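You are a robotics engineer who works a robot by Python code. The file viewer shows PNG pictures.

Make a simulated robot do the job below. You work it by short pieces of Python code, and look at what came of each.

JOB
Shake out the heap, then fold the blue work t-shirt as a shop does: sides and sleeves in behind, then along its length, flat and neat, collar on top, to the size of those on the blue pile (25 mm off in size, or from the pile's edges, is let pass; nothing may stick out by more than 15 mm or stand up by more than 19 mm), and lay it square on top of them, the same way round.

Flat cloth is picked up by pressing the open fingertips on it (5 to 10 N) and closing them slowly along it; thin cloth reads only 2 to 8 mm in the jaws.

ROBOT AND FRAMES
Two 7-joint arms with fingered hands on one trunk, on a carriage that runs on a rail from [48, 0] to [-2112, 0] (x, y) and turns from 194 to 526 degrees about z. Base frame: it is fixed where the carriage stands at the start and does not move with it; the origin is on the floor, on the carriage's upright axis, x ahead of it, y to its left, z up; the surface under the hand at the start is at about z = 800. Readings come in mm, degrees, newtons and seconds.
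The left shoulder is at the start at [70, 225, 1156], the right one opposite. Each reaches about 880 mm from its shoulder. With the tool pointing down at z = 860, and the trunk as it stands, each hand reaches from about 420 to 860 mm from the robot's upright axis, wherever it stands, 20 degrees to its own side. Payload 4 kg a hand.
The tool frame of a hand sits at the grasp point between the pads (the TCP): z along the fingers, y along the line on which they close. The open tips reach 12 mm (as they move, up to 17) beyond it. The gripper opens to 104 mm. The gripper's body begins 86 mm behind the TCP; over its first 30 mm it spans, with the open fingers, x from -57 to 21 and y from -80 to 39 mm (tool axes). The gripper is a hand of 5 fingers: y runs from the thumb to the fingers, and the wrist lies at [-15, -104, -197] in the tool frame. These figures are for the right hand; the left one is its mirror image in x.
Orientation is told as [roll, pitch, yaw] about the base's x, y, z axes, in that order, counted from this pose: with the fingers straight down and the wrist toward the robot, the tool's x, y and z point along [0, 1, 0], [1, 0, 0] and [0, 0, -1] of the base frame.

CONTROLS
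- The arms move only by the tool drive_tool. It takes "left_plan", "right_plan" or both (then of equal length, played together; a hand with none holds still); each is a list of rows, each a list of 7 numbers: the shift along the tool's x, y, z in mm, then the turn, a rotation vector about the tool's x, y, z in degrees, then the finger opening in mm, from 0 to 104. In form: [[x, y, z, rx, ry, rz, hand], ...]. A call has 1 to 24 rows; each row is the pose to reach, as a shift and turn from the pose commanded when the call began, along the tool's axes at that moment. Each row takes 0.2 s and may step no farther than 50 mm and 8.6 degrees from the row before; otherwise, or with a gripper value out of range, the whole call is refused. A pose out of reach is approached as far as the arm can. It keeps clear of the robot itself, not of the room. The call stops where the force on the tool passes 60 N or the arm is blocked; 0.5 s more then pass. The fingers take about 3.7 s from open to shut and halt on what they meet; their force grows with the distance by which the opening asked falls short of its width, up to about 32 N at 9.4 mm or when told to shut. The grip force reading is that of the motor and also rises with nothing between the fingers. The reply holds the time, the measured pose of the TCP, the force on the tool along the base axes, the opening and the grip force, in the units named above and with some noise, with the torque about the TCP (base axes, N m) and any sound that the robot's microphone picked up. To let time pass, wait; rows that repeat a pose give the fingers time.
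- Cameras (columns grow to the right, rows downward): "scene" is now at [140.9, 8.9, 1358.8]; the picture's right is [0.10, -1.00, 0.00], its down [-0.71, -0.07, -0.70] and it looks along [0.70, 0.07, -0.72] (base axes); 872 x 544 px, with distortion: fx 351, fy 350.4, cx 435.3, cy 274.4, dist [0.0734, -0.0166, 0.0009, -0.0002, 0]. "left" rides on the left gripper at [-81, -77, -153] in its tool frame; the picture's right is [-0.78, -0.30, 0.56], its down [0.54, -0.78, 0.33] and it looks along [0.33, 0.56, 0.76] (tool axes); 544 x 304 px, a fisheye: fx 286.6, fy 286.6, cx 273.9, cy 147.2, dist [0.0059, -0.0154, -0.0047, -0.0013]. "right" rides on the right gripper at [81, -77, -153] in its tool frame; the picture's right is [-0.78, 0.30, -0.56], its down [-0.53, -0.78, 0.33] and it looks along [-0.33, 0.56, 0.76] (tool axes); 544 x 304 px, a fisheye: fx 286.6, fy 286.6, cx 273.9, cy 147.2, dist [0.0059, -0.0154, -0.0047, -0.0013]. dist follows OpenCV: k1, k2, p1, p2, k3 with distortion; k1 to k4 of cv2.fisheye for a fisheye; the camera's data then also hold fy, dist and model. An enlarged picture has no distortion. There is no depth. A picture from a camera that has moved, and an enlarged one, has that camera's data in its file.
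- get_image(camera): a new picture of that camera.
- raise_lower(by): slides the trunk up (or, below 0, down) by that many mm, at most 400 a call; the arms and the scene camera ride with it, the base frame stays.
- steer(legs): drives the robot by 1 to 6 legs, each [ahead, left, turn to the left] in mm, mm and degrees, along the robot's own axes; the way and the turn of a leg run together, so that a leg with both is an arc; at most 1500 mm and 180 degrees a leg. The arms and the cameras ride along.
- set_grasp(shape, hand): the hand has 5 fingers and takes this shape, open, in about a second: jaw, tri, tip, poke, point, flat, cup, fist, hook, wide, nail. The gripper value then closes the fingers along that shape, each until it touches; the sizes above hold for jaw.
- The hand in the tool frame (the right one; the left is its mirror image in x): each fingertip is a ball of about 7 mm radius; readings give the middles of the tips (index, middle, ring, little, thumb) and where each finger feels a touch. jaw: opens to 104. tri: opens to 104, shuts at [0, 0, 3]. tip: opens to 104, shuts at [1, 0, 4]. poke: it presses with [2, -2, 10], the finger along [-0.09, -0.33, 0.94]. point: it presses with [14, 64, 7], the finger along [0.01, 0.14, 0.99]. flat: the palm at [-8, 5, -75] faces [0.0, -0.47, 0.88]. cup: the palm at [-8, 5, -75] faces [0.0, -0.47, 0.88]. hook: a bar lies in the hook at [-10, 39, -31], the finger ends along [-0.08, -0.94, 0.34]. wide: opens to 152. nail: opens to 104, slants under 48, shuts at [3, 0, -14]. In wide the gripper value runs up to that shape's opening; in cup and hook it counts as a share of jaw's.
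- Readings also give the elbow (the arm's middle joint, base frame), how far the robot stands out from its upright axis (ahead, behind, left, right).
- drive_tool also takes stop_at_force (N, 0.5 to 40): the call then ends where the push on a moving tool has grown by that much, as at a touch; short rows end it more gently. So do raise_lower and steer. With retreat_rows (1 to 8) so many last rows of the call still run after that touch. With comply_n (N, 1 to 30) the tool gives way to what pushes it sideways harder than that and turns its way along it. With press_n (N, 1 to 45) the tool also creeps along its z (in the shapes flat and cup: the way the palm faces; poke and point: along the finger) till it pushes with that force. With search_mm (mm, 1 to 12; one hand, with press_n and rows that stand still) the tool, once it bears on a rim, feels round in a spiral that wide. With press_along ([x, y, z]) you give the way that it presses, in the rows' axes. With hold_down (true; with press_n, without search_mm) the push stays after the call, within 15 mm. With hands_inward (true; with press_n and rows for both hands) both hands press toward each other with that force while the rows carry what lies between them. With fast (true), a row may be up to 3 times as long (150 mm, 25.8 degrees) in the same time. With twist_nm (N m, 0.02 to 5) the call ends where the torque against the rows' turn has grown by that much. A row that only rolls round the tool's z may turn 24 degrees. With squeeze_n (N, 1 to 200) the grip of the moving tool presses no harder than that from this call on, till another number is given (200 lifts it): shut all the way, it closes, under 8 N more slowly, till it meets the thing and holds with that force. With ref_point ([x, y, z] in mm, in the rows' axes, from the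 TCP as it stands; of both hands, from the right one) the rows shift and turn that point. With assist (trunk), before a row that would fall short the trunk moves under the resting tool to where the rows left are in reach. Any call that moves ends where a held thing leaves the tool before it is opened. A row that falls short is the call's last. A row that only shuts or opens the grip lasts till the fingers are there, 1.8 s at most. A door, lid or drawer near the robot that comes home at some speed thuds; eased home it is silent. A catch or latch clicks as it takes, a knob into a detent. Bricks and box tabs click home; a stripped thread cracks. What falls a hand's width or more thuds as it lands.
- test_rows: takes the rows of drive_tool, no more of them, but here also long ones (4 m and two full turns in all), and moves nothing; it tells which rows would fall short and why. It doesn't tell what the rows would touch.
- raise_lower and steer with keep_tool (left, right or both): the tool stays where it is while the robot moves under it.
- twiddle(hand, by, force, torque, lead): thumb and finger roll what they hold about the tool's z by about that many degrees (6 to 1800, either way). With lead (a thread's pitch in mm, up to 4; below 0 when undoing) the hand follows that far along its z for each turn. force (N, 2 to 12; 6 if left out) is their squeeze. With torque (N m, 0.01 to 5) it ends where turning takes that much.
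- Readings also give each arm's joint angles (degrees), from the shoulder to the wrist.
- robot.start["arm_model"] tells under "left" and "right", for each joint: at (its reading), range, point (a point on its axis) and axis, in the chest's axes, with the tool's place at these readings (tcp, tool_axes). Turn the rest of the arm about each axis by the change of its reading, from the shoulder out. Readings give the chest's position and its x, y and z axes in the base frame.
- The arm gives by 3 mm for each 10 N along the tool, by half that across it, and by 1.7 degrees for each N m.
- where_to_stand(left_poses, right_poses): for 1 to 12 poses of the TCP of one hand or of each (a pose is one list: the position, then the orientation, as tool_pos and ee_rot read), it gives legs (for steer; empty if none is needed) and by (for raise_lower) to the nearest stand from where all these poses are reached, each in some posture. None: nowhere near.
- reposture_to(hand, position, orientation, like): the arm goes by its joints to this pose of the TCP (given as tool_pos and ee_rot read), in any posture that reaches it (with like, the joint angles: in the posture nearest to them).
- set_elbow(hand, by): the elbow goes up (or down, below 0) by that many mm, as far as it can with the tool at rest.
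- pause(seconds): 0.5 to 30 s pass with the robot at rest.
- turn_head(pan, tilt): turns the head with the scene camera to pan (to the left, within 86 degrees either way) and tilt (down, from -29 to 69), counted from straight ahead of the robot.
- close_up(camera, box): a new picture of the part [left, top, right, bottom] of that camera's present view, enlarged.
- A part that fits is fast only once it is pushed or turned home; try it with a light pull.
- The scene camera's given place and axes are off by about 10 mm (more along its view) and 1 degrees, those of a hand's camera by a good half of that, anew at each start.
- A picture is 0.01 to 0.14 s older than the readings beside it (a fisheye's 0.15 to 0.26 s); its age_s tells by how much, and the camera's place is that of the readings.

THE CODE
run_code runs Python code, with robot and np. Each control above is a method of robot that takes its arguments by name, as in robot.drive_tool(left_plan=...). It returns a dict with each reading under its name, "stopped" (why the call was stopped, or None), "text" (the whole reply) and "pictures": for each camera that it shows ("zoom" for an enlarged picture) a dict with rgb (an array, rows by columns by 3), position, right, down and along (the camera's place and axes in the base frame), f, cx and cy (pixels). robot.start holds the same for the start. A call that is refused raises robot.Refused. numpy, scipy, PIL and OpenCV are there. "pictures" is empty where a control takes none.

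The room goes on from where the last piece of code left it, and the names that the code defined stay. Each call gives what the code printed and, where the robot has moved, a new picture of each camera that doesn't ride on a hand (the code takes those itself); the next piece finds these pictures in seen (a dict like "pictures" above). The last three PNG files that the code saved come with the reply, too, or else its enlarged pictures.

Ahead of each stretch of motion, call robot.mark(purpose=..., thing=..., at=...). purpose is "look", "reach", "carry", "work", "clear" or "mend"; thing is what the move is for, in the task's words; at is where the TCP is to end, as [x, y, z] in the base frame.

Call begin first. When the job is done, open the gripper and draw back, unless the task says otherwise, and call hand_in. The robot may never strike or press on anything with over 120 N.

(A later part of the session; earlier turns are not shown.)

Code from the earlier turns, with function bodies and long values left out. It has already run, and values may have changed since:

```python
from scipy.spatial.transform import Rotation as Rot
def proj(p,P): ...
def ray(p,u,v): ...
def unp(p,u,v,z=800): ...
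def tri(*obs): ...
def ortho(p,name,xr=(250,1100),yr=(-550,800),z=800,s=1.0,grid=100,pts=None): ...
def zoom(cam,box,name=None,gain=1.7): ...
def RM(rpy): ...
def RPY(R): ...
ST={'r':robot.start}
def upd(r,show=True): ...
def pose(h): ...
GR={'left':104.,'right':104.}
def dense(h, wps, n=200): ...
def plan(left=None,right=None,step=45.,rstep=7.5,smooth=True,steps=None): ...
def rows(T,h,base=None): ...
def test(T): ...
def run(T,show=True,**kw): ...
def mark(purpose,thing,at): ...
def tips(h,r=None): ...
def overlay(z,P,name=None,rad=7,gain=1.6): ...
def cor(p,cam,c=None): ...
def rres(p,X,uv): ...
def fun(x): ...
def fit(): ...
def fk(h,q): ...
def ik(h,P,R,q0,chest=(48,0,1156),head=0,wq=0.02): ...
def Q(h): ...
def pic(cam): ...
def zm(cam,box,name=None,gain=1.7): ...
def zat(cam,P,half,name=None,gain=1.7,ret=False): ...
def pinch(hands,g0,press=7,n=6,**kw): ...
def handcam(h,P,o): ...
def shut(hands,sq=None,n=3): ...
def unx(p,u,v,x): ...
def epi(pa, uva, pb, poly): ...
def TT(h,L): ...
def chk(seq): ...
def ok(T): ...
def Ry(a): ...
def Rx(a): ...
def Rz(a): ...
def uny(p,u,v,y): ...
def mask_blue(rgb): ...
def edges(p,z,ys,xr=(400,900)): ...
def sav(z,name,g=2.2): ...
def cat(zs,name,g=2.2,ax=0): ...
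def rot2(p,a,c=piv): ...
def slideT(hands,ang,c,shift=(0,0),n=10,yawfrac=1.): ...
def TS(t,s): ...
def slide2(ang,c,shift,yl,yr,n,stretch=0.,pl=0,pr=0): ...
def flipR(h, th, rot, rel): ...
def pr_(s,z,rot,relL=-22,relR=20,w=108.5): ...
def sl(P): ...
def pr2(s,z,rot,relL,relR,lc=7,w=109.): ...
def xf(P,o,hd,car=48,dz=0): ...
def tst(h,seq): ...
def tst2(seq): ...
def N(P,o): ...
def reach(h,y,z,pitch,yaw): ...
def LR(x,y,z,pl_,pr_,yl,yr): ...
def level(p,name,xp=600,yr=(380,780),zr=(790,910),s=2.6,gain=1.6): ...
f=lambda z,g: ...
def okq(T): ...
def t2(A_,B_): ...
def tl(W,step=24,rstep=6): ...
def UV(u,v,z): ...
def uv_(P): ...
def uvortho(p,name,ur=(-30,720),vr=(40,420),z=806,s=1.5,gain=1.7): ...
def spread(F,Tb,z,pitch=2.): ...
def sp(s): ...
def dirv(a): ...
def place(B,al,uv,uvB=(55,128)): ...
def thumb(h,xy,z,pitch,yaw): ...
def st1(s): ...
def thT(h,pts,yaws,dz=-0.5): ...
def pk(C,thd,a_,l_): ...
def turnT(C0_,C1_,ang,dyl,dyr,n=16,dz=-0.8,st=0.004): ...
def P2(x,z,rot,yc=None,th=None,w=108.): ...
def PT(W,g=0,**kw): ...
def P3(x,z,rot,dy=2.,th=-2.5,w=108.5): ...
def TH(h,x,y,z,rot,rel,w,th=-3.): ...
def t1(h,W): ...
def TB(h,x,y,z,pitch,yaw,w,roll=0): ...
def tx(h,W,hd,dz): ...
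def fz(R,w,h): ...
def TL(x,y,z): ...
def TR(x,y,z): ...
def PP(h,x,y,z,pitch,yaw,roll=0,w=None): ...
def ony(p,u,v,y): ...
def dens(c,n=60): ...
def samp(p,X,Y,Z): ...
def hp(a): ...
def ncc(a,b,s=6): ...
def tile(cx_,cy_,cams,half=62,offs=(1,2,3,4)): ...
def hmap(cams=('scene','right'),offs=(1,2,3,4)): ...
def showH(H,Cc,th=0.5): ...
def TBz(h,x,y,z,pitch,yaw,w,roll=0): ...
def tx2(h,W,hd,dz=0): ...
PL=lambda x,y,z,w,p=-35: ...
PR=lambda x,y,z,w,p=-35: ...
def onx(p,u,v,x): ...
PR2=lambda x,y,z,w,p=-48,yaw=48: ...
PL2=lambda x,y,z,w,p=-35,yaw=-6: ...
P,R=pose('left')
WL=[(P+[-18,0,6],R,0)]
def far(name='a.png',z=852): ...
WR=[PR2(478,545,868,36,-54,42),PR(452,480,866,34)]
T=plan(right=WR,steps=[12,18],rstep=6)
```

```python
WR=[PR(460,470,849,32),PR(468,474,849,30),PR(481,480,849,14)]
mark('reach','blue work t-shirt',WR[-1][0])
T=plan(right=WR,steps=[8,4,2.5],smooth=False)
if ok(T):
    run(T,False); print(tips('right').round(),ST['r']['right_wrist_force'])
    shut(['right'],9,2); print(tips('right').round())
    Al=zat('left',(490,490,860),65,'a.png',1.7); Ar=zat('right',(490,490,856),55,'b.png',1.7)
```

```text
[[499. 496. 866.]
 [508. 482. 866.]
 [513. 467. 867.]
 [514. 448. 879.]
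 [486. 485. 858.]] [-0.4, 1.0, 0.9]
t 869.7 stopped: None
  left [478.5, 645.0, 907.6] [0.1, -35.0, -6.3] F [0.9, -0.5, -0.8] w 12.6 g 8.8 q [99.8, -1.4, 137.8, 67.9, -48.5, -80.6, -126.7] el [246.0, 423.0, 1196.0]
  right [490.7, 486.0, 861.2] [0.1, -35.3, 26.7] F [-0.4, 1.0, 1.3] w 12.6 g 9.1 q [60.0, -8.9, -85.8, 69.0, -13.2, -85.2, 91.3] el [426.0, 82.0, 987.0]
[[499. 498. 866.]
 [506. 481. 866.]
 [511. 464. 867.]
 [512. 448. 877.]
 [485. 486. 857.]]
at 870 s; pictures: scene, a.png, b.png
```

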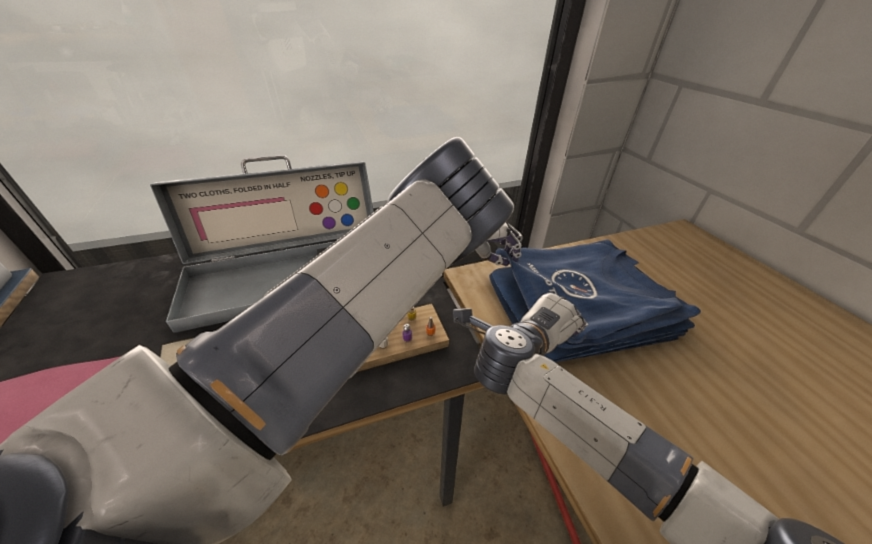

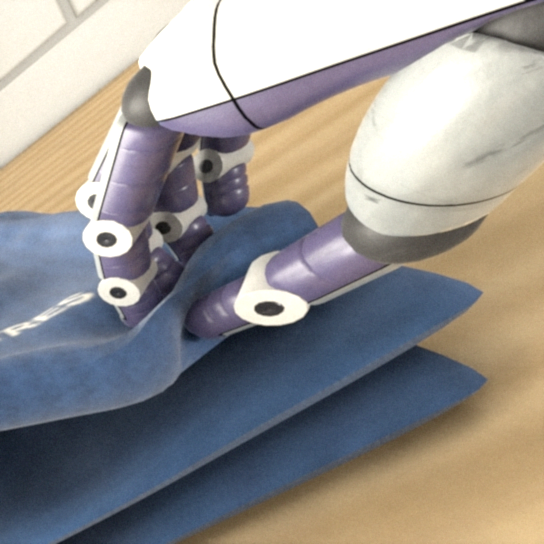

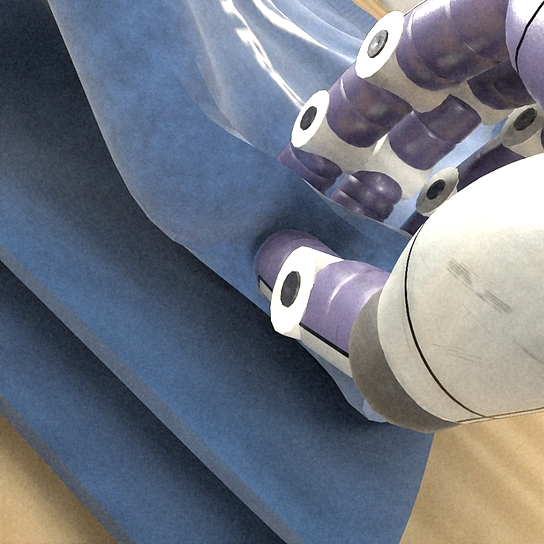

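```python
P,R=pose('right'); Pl,Rl=pose('left')
WR=[(np.array([488,480,890.]),R,0),(np.array([466,476,907.]),R,0)]
WL=[(Pl,Rl,0),(Pl+[-2,0,0],Rl,0)]
T=plan(left=WL,right=WR,step=6,smooth=True)
if ok(T):
    mark('work','blue work t-shirt',WR[-1][0]); run(T)
    Zf=far(); Zx=zat('scene',(620,570,855),200,'c.png',1.6)
```

```text
t 875.9 stopped: None
  left [476.4, 645.1, 907.2] [0.0, -35.0, -6.2] F [0.2, 0.0, -0.5] w 12.6 g 9.1 q [99.9, -1.4, 137.7, 68.3, -48.5, -80.9, -126.8] el [246.0, 423.0, 1196.0]
  right [466.8, 476.4, 906.8] [0.0, -35.3, 26.7] F [0.7, 0.9, -0.7] w 5.0 g 9.3 q [64.1, -8.4, -86.0, 77.3, -9.1, -93.1, 89.4] el [438.0, 86.0, 1008.0]
at 877 s; pictures: scene, a.png, c.png
```

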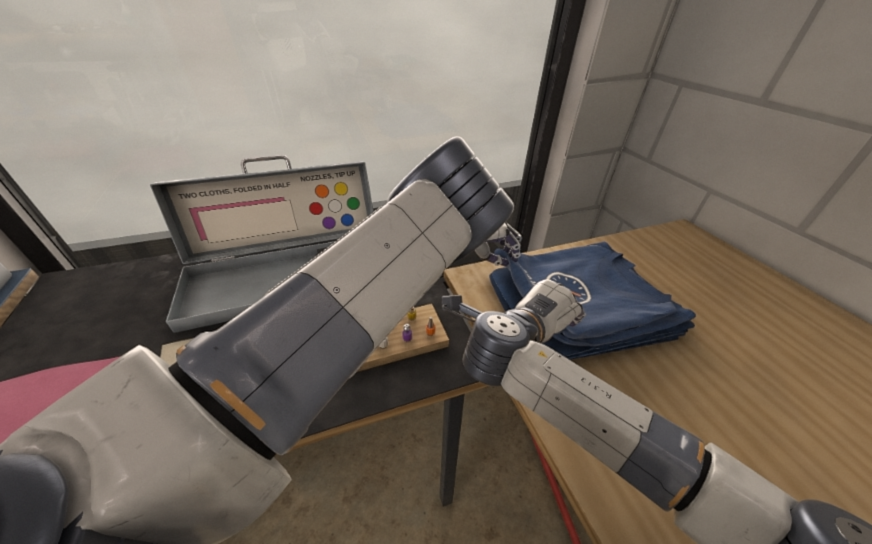

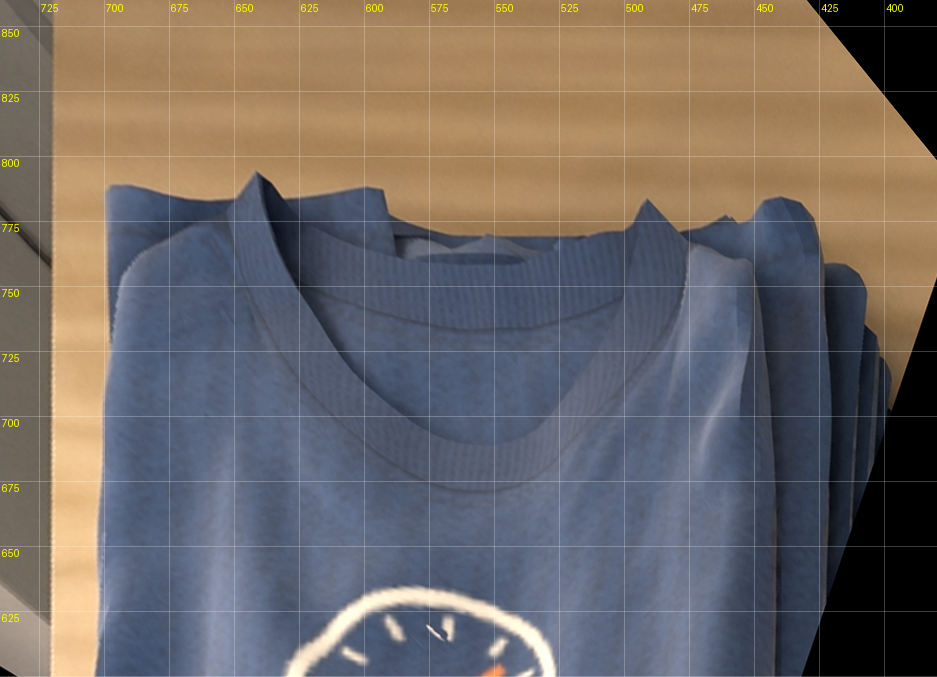

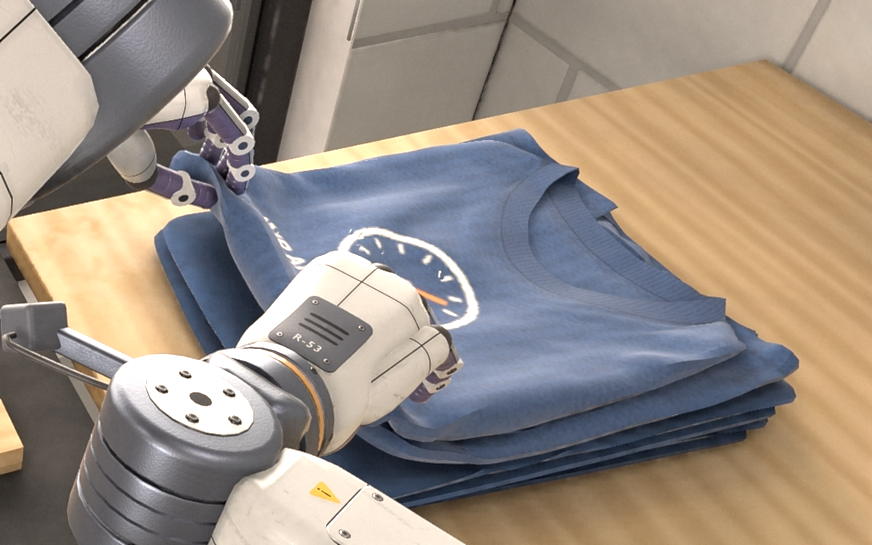

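```python
print(GR, ST['r']['time'], ST['r']['left_grasp_force'], ST['r']['right_grasp_force'], pose('left')[0], pose('right')[0])
P,R=pose('right'); Pl,Rl=pose('left')
WR=[(P+[-15,-2,0],R,0)]; WL=[(Pl+[-10,-2,0],Rl,0)]
T=plan(left=WL,right=WR,step=4,smooth=False)
if ok(T):
    mark('work','blue work t-shirt',WR[-1][0]); run(T)
    Zf=far(); Zx=zat('scene',(620,570,855),200,'c.png',1.6); Ar=zat('right',(470,560,880),110,'b.png',1.7)
```

```text
{'left': 0.0, 'right': 0.0} 875.9 9.1 9.3 [476.4 645.1 907.2] [466.8 476.4 906.8]
t 879.8 stopped: None
  left [465.9, 642.9, 907.3] [0.1, -35.0, -6.3] F [0.3, 0.0, -0.4] w 12.6 g 8.5 q [100.4, -1.5, 137.3, 70.7, -48.4, -82.6, -128.0] el [246.0, 422.0, 1199.0]
  right [451.5, 474.2, 907.0] [0.1, -35.3, 26.7] F [0.5, 1.4, -0.6] w 5.0 g 9.2 q [63.4, -9.3, -86.3, 78.5, -9.8, -95.1, 89.4] el [432.0, 89.0, 1004.0]
at 881 s; pictures: scene, a.png, c.png, b.png
```

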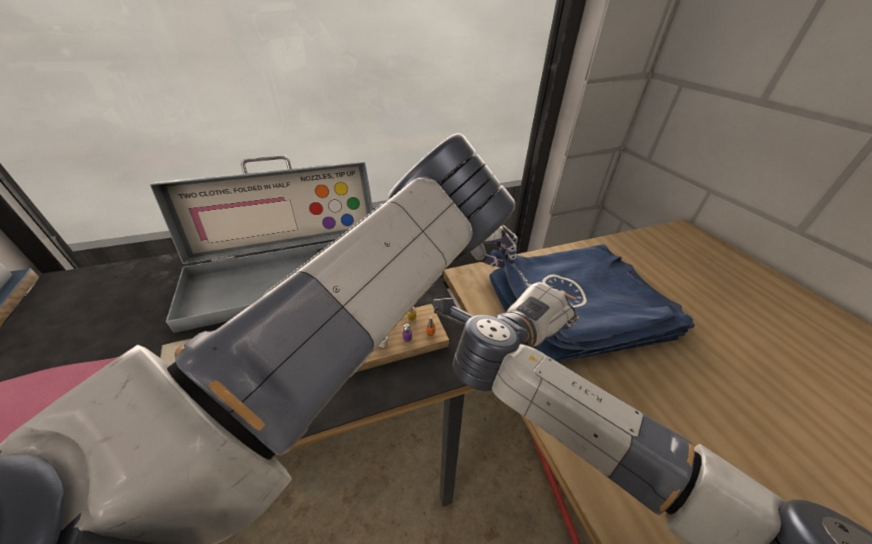

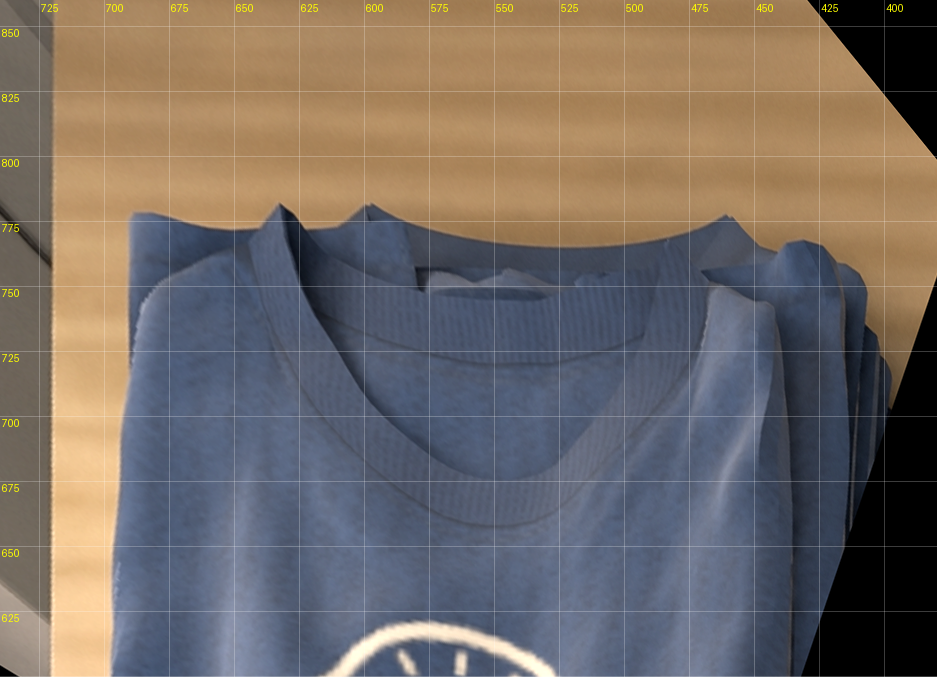

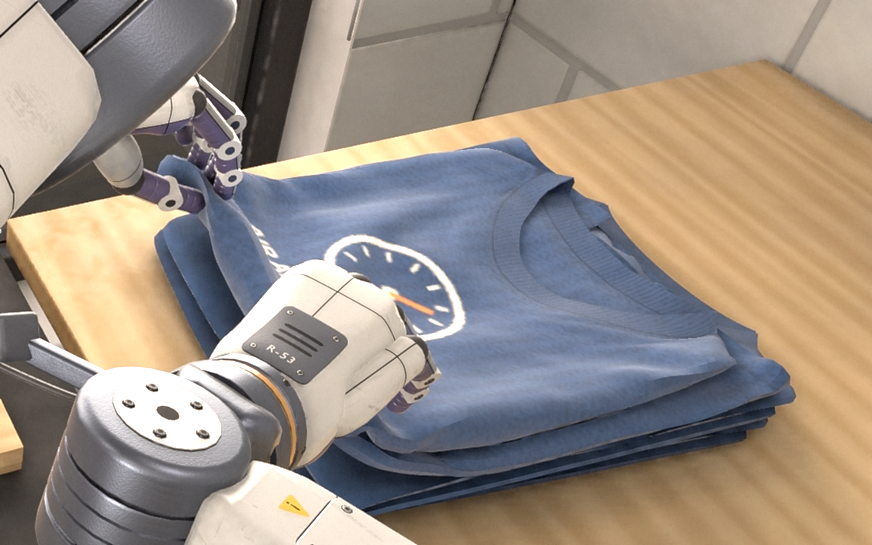

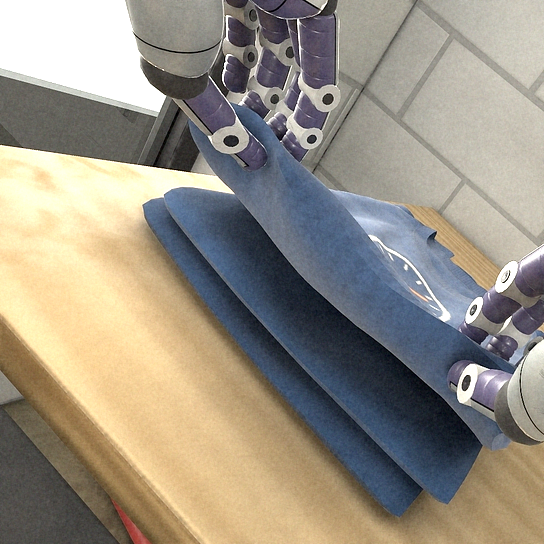

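```python
P,R=pose('right'); Pl,Rl=pose('left')
WR=[(P+[-6,0,-22],R,0),(P+[-9,0,-42],R,0)]; WL=[(Pl+[-6,0,-22],Rl,0),(Pl+[-9,0,-42],Rl,0)]
T=plan(left=WL,right=WR,step=8,smooth=False)
if ok(T):
    mark('work','blue work t-shirt',WR[-1][0]); run(T); print(tips('left').round(),tips('right').round())
    Zx=zat('scene',(620,570,855),200,'c.png',1.6); Ar=zat('right',(470,560,860),110,'b.png',1.7); Al=zat('left',(470,560,860),110,'a.png',1.7)
```

```text
t 883.0 stopped: None
  left [456.8, 642.6, 865.4] [0.1, -35.0, -6.3] F [-0.4, -0.1, 0.2] w 12.6 g 8.7 q [94.3, -1.1, 135.9, 68.2, -44.2, -84.0, -129.7] el [246.9, 426.0, 1164.0]
  right [441.9, 474.0, 864.8] [0.1, -35.3, 26.7] F [0.2, 1.1, 0.5] w 5.0 g 8.9 q [60.1, -10.5, -89.8, 74.7, -12.0, -93.2, 93.4] el [419.0, 88.0, 987.0]
[[469. 635. 870.]
 [470. 652. 871.]
 [466. 670. 869.]
 [463. 684. 882.]
 [452. 641. 860.]] [[450. 485. 867.]
 [457. 469. 868.]
 [459. 452. 867.]
 [460. 436. 878.]
 [437. 474. 859.]]
at 884 s; pictures: scene, c.png, b.png, a.png
```

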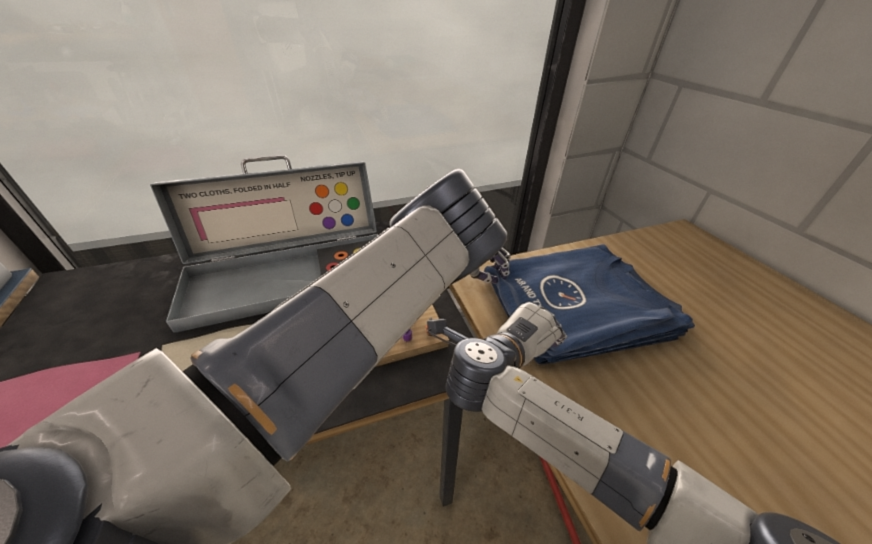

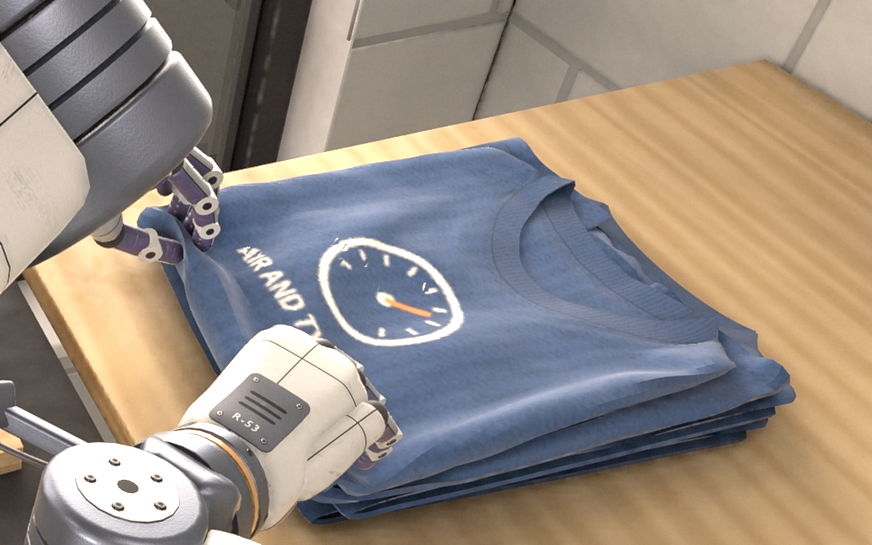

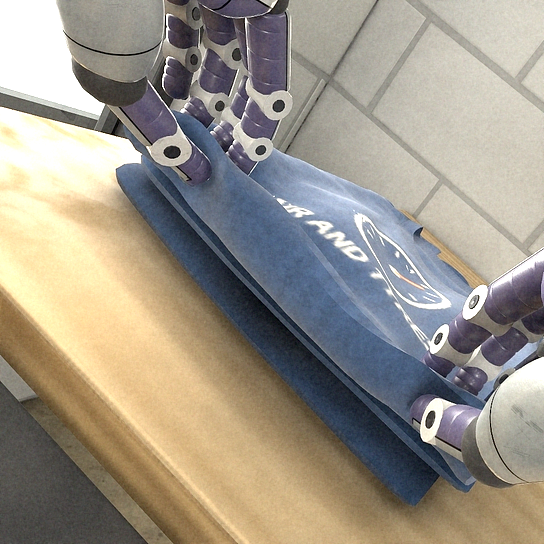

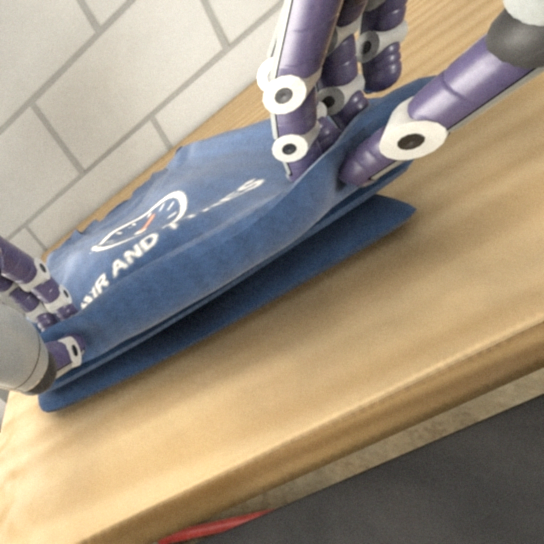

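```python
P,R=pose('right'); Pl,Rl=pose('left')
WR=[(P+[-7,-3,3],R,26),(P+[-12,-5,14],R,44),(P+[-4,0,75],R,70)]; WL=[(Pl+[-6,0,3],Rl,28),(Pl+[-12,0,14],Rl,44),(Pl+[-4,0,75],Rl,70)]
T=plan(left=WL,right=WR,steps=[2.2,4.5,16],smooth=False)
if ok(T):
    mark('clear','blue work t-shirt',WR[-1][0]); run(T)
    Zx=zat('scene',(620,570,855),200,'c.png',1.6); Ar=zat('right',(470,560,860),120,'b.png',1.7); Zf=far()
```

```text
t 889.6 stopped: None
  left [453.1, 642.7, 940.2] [0.1, -35.0, -6.2] F [0.1, 0.0, -0.1] w 70.0 g 0.0 q [106.0, -1.0, 138.2, 75.3, -52.5, -83.4, -128.3] el [240.0, 421.0, 1231.0]
  right [438.4, 473.8, 940.0] [0.1, -35.3, 26.7] F [0.3, 0.8, -0.1] w 69.2 g 0.0 q [67.2, -10.4, -86.0, 81.1, -6.2, -99.1, 88.5] el [435.0, 98.0, 1025.0]
at 890 s; pictures: scene, c.png, b.png, a.png
```

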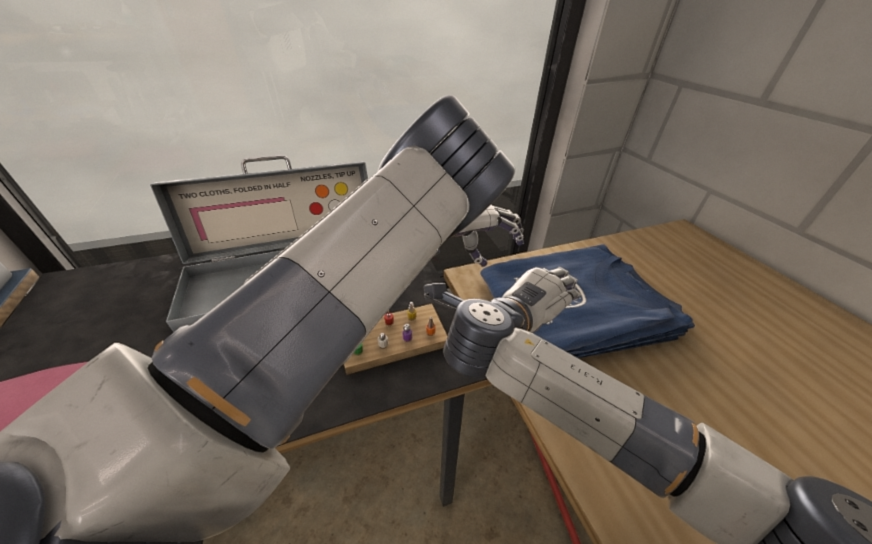

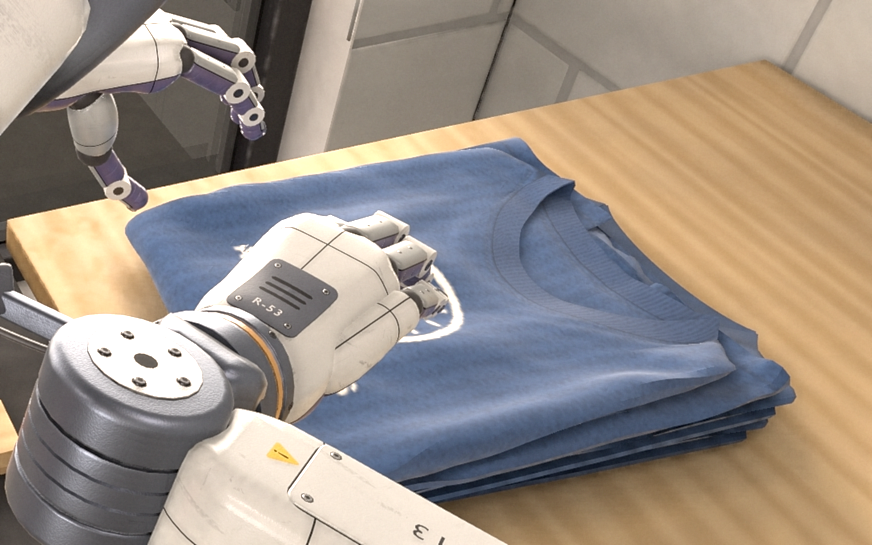

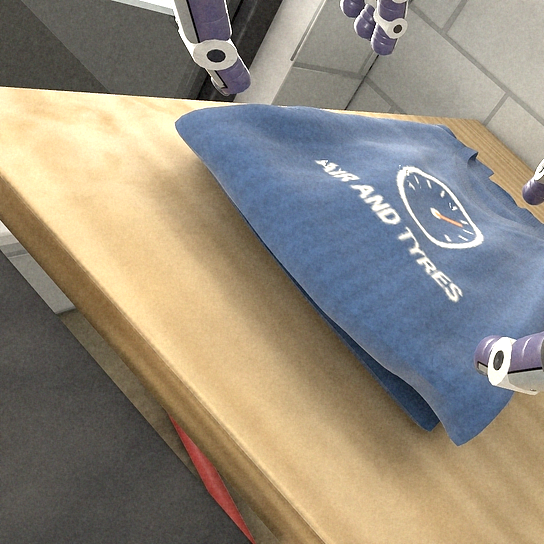

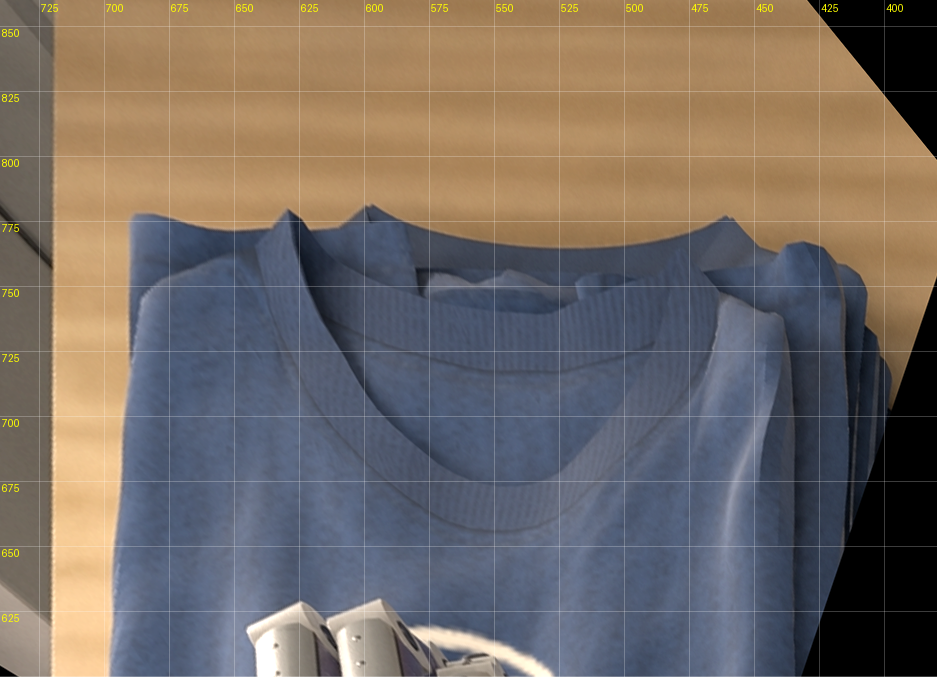

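```python
mark('reach','blue work t-shirt',(650,630,850))
for h in('left','right'): upd(robot.set_grasp(shape='flat',hand=h),False); GR[h]=96
upd(robot.steer(legs=[[0,0,-13]])); print(ST['r']['robot x, y, heading'],ST['r']['left_fingertips'],ST['r']['right_fingertips'])
def FT(h,x,y,z,pitch,yaw,roll=0):
    R=Rot.from_euler('z',yaw,degrees=True).as_matrix()@RM((roll,pitch,0))
    return (np.array([x,y,z],float)-R@np.array([-12 if h=='right' else 12,107,-21.]),R,96)
FL=lambda x,y,z: FT('left',x,y,z,-18,22)
FR=lambda x,y,z: FT('right',x,y,z,-18,42)
WL=[FL(715,660,905),FL(722,660,858),FL(772,662,858)]; WR=[FR(700,468,905),FR(708,468,858),FR(760,456,858)]
print(t1('left',WL),'|',t1('right',WR)); chk([(ST['r']['chest position'],ST['r']['robot x, y, heading'][2],a,b) for a,b in zip(WL,WR)])
for a,b in zip(WL,WR): print((a[0]+a[1]@np.array([-81,-77,-153.])).round(),(b[0]+b[1]@np.array([81,-77,-153.])).round())
```

```text
t 893.0 stopped: None
  left [587.4, 534.1, 940.3] [0.1, -35.0, -19.2] F [0.2, -0.1, -0.6] w 0.0 g 0.0 q [105.9, -1.1, 138.0, 75.3, -52.4, -83.6, -128.2] el [330.0, 366.0, 1231.0]
  right [535.1, 372.9, 939.8] [0.1, -35.3, 13.7] F [0.0, 0.7, 0.0] w 0.0 g 0.0 q [67.2, -10.4, -85.9, 81.1, -6.2, -99.1, 88.4] el [447.0, 8.0, 1025.0]
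[47.5, -0.1, 22.2] [[-12.2, 96.0, -24.5], [10.6, 105.3, -18.9], [33.1, 97.1, -24.1], [54.6, 73.0, -32.9], [-39.0, 55.7, -47.7]] [[10.0, 93.2, -19.5], [-10.1, 106.3, -19.1], [-33.3, 98.1, -24.1], [-53.7, 73.4, -33.8], [42.8, 56.0, -46.8]]
every row is in reach | every row is in reach
 l q[99, -6, 140, 65, -45, -34, -106] e0 el[347, 339, 1191] wr[477, 567, 1007] r q[68, -4, -82, 60, 21, -52, 62] e0 el[470, -22, 1030] wr[512, 295, 1007]
 l q[92, -5, 140, 57, -41, -31, -108] e0 el[346, 349, 1150] wr[484, 567, 960] r q[65, -6, -84, 53, 17, -46, 63] e0 el[457, -15, 1012] wr[520, 295, 960]
 l q[86, -1, 141, 37, -60, -22, -88] e0 el[335, 371, 1115] wr[534, 569, 960] r q[67, -6, -83, 43, 24, -37, 55] e0 el[460, -11, 1024] wr[572, 283, 960]
[550. 493. 974.] [477. 393. 974.]
[557. 493. 927.] [485. 393. 927.]
[607. 495. 927.] [537. 381. 927.]
at 893 s; pictures: scene
```

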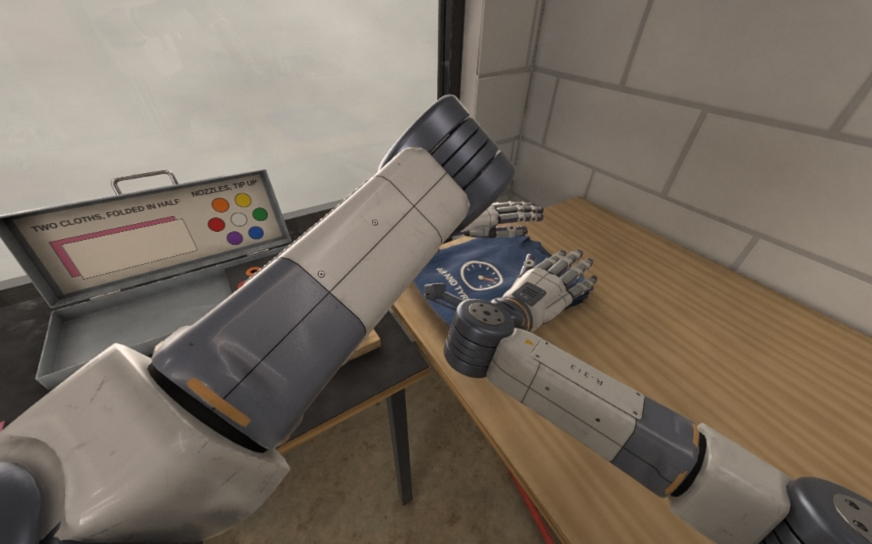

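```python
WL=[FL(716,660,895),FL(722,660,868)]; WR=[FR(703,468,895),FR(708,468,868)]
T=plan(left=WL,right=WR,steps=[32,12],rstep=7)
if ok(T):
    mark('reach','blue work t-shirt',WL[-1][0]); run(T); print(tips('left').round(),tips('right').round())
    Zf=far(); Zx=zat('scene',(620,570,855),200,'c.png',1.6); Al=zat('left',(740,640,855),70,'b.png',1.7)
```

```text
t 895.6 stopped: None
  left [637.8, 613.3, 815.1] [-0.2, -18.2, 22.0] F [0.0, -0.1, -0.3] w 0.0 g 0.0 q [95.6, -2.5, 145.8, 59.0, -42.7, -30.0, -112.5] el [342.0, 359.0, 1169.0]
  right [629.0, 412.6, 814.7] [-0.1, -17.7, 42.1] F [0.2, 0.7, 0.1] w 0.0 g 0.0 q [67.6, -5.5, -86.7, 54.4, 20.5, -46.1, 64.3] el [463.0, -16.0, 1025.0]
[[720. 633. 868.]
 [721. 658. 866.]
 [704. 676. 868.]
 [672. 686. 869.]
 [688. 592. 878.]] [[682. 476. 863.]
 [707. 469. 865.]
 [715. 446. 868.]
 [710. 412. 869.]
 [631. 469. 877.]]
at 896 s; pictures: scene, a.png, c.png, b.png
```

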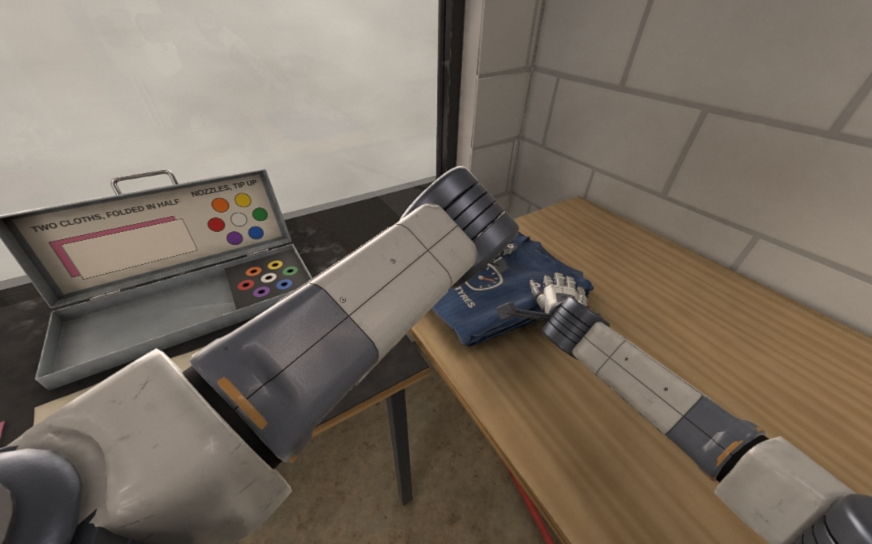

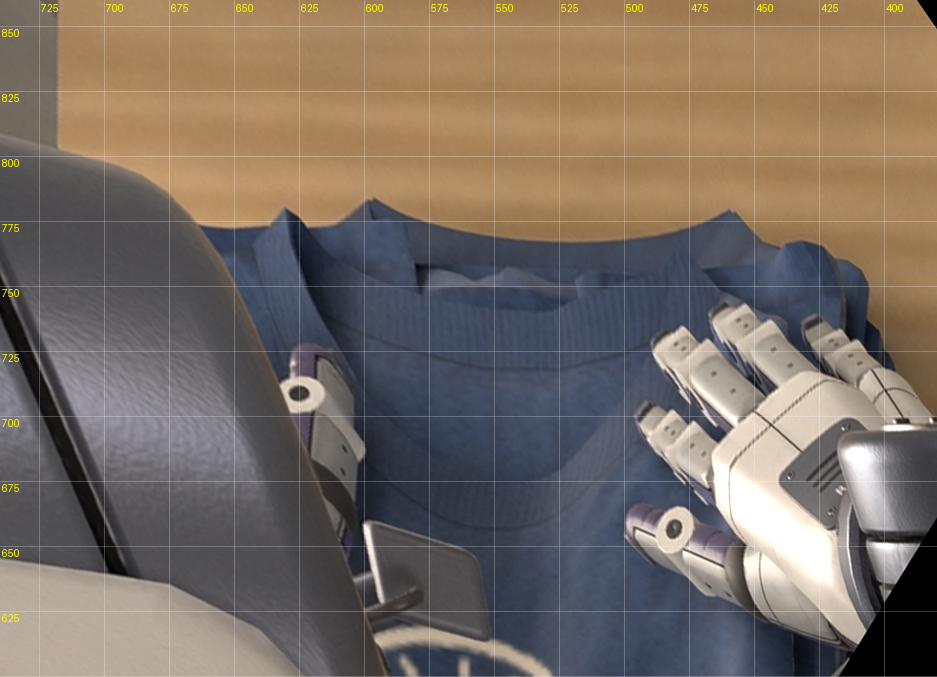

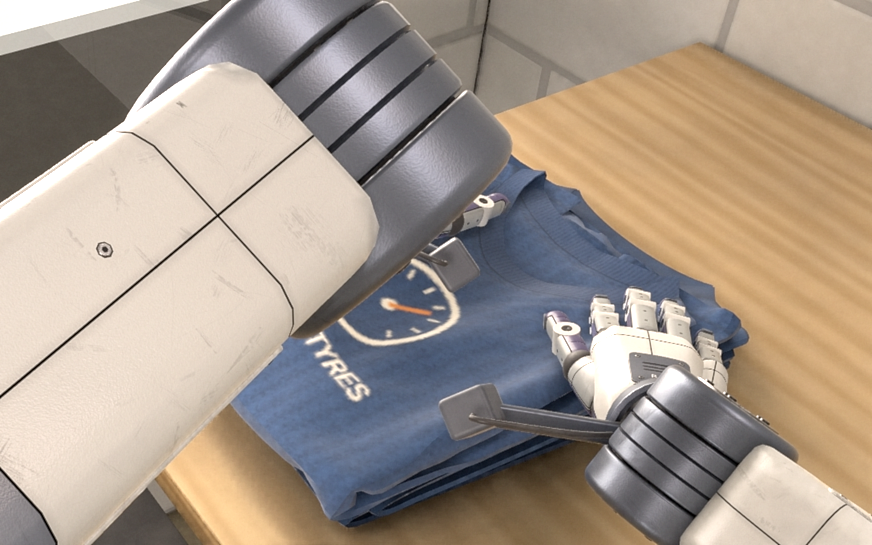

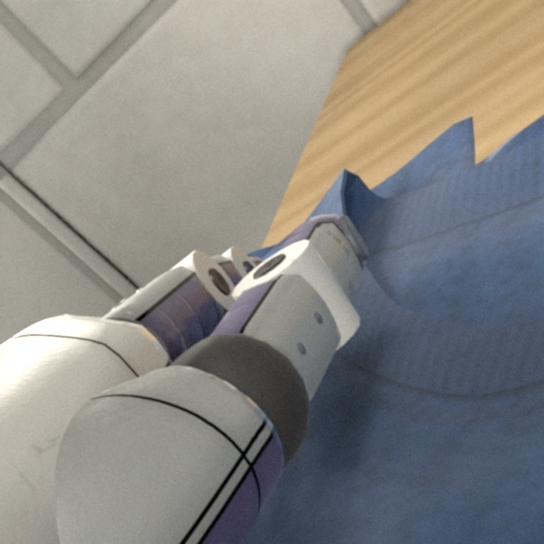

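```python
mark('work','blue work t-shirt',FL(756,661,856)[0])
run(plan(left=[FL(722,660,857)],right=[FR(708,468,857)],step=6,smooth=False),False)
print(tips('left')[:,2].round(),tips('right')[:,2].round(),ST['r']['left_wrist_force'],ST['r']['right_wrist_force'])
T=plan(left=[FL(722.5,660,857),FL(723,660,857),FL(757,662,857)],right=[FR(708.5,468,857),FR(709,468,857),FR(746,458,857)],steps=[0.3,0.3,3.5],smooth=False)
r=run(T,press_n=5); print(tips('left').round(),tips('right').round())
Zf=far(); Zx=zat('scene',(620,570,855),200,'c.png',1.6); Ar=zat('right',(480,520,855),110,'b.png',1.7)
```

```text
[857. 856. 857. 860. 866.] [860. 857. 858. 859. 867.] [0.1, 0.6, 0.9] [0.2, 0.3, -0.1]
t 901.2 stopped: None
  left [671.4, 617.0, 797.9] [0.0, -19.1, 22.3] F [-2.4, 0.1, 5.5] w 96.0 g 0.1 q [88.3, 0.0, 146.1, 43.2, -49.6, -22.9, -103.1] el [336.0, 373.0, 1125.0]
  right [662.9, 403.3, 797.3] [0.0, -19.0, 42.6] F [-2.4, 2.4, 4.3] w 96.0 g 0.0 q [66.5, -5.9, -86.0, 46.4, 20.9, -37.8, 61.1] el [460.0, -15.0, 1019.0]
[[753. 637. 852.]
 [754. 663. 852.]
 [736. 680. 853.]
 [706. 691. 858.]
 [720. 595. 861.]] [[716. 468. 852.]
 [739. 461. 850.]
 [748. 436. 854.]
 [742. 403. 853.]
 [664. 459. 860.]]
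at 902 s; pictures: scene, a.png, c.png, b.png
```

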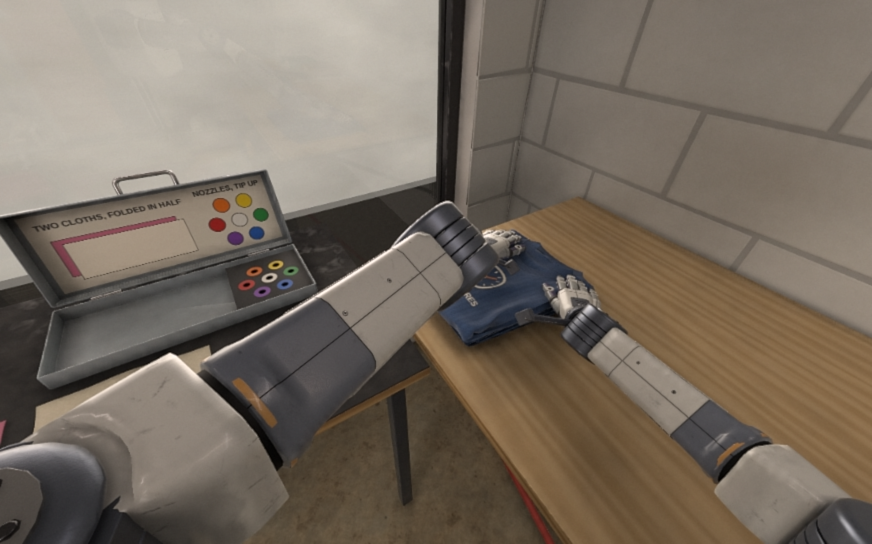

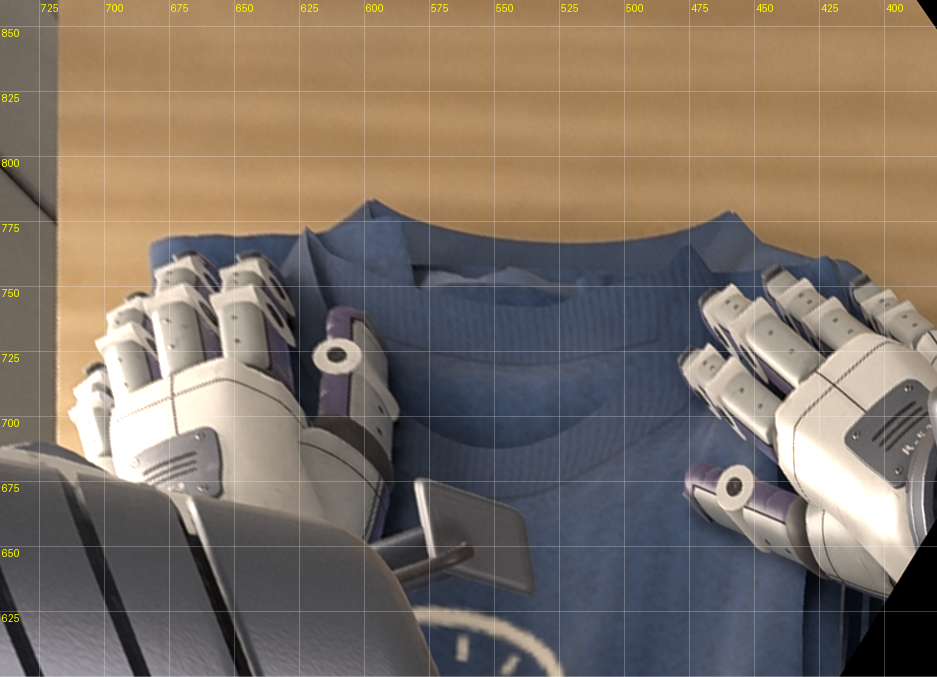

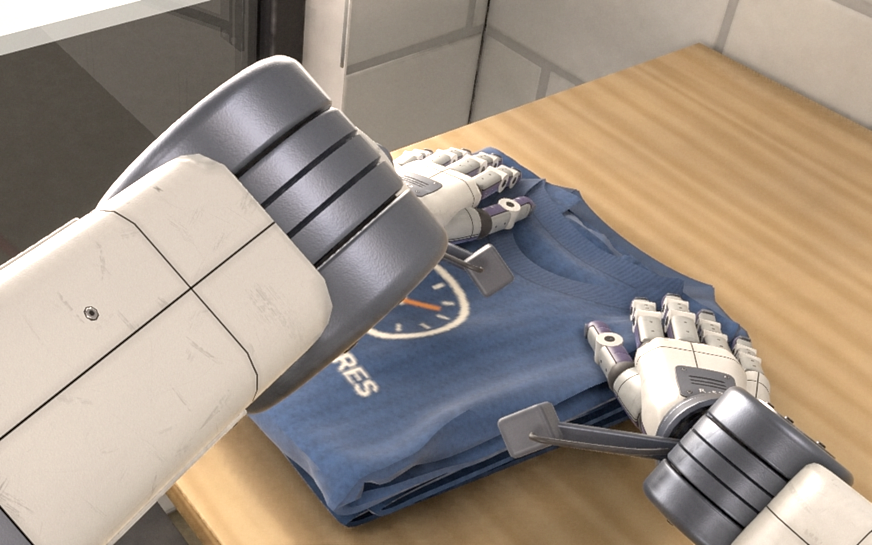

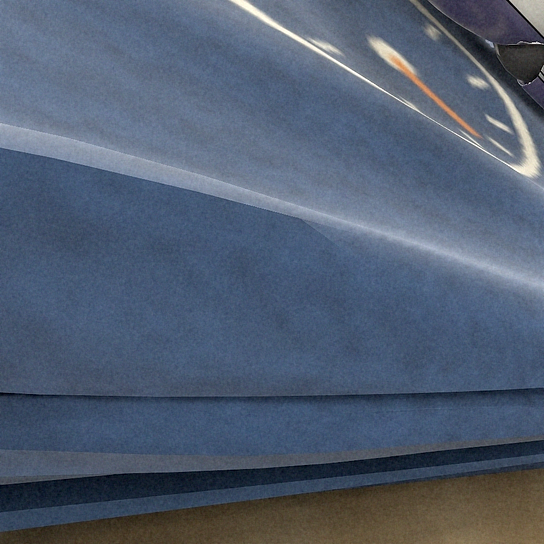

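```python
WL=[FL(755,661,872),FL(735,668,930)]; WR=[FR(743,458,872),FR(722,440,930)]
T=plan(left=WL,right=WR,steps=[9,25],smooth=False)
if ok(T):
    mark('clear','blue work t-shirt',WL[-1][0]); run(T)
    Zx=zat('scene',(620,570,855),200,'c.png',1.6); Al=zat('left',(750,570,855),130,'b.png',1.7); Ar=zat('right',(660,520,855),170,'a.png',1.7)
```

```text
t 904.2 stopped: None
  left [652.3, 619.9, 873.1] [-0.2, -16.7, 22.0] F [0.0, 0.0, -0.3] w 0.0 g 0.1 q [101.7, -1.8, 146.5, 57.6, -60.2, -27.1, -97.6] el [337.0, 362.0, 1205.0]
  right [645.9, 384.3, 872.8] [0.1, -16.9, 41.3] F [0.3, 0.8, -0.4] w 0.0 g 0.1 q [71.7, 1.0, -82.6, 64.4, 26.4, -52.7, 59.5] el [489.0, -47.0, 1047.0]
at 904 s; pictures: scene, c.png, b.png, a.png
```

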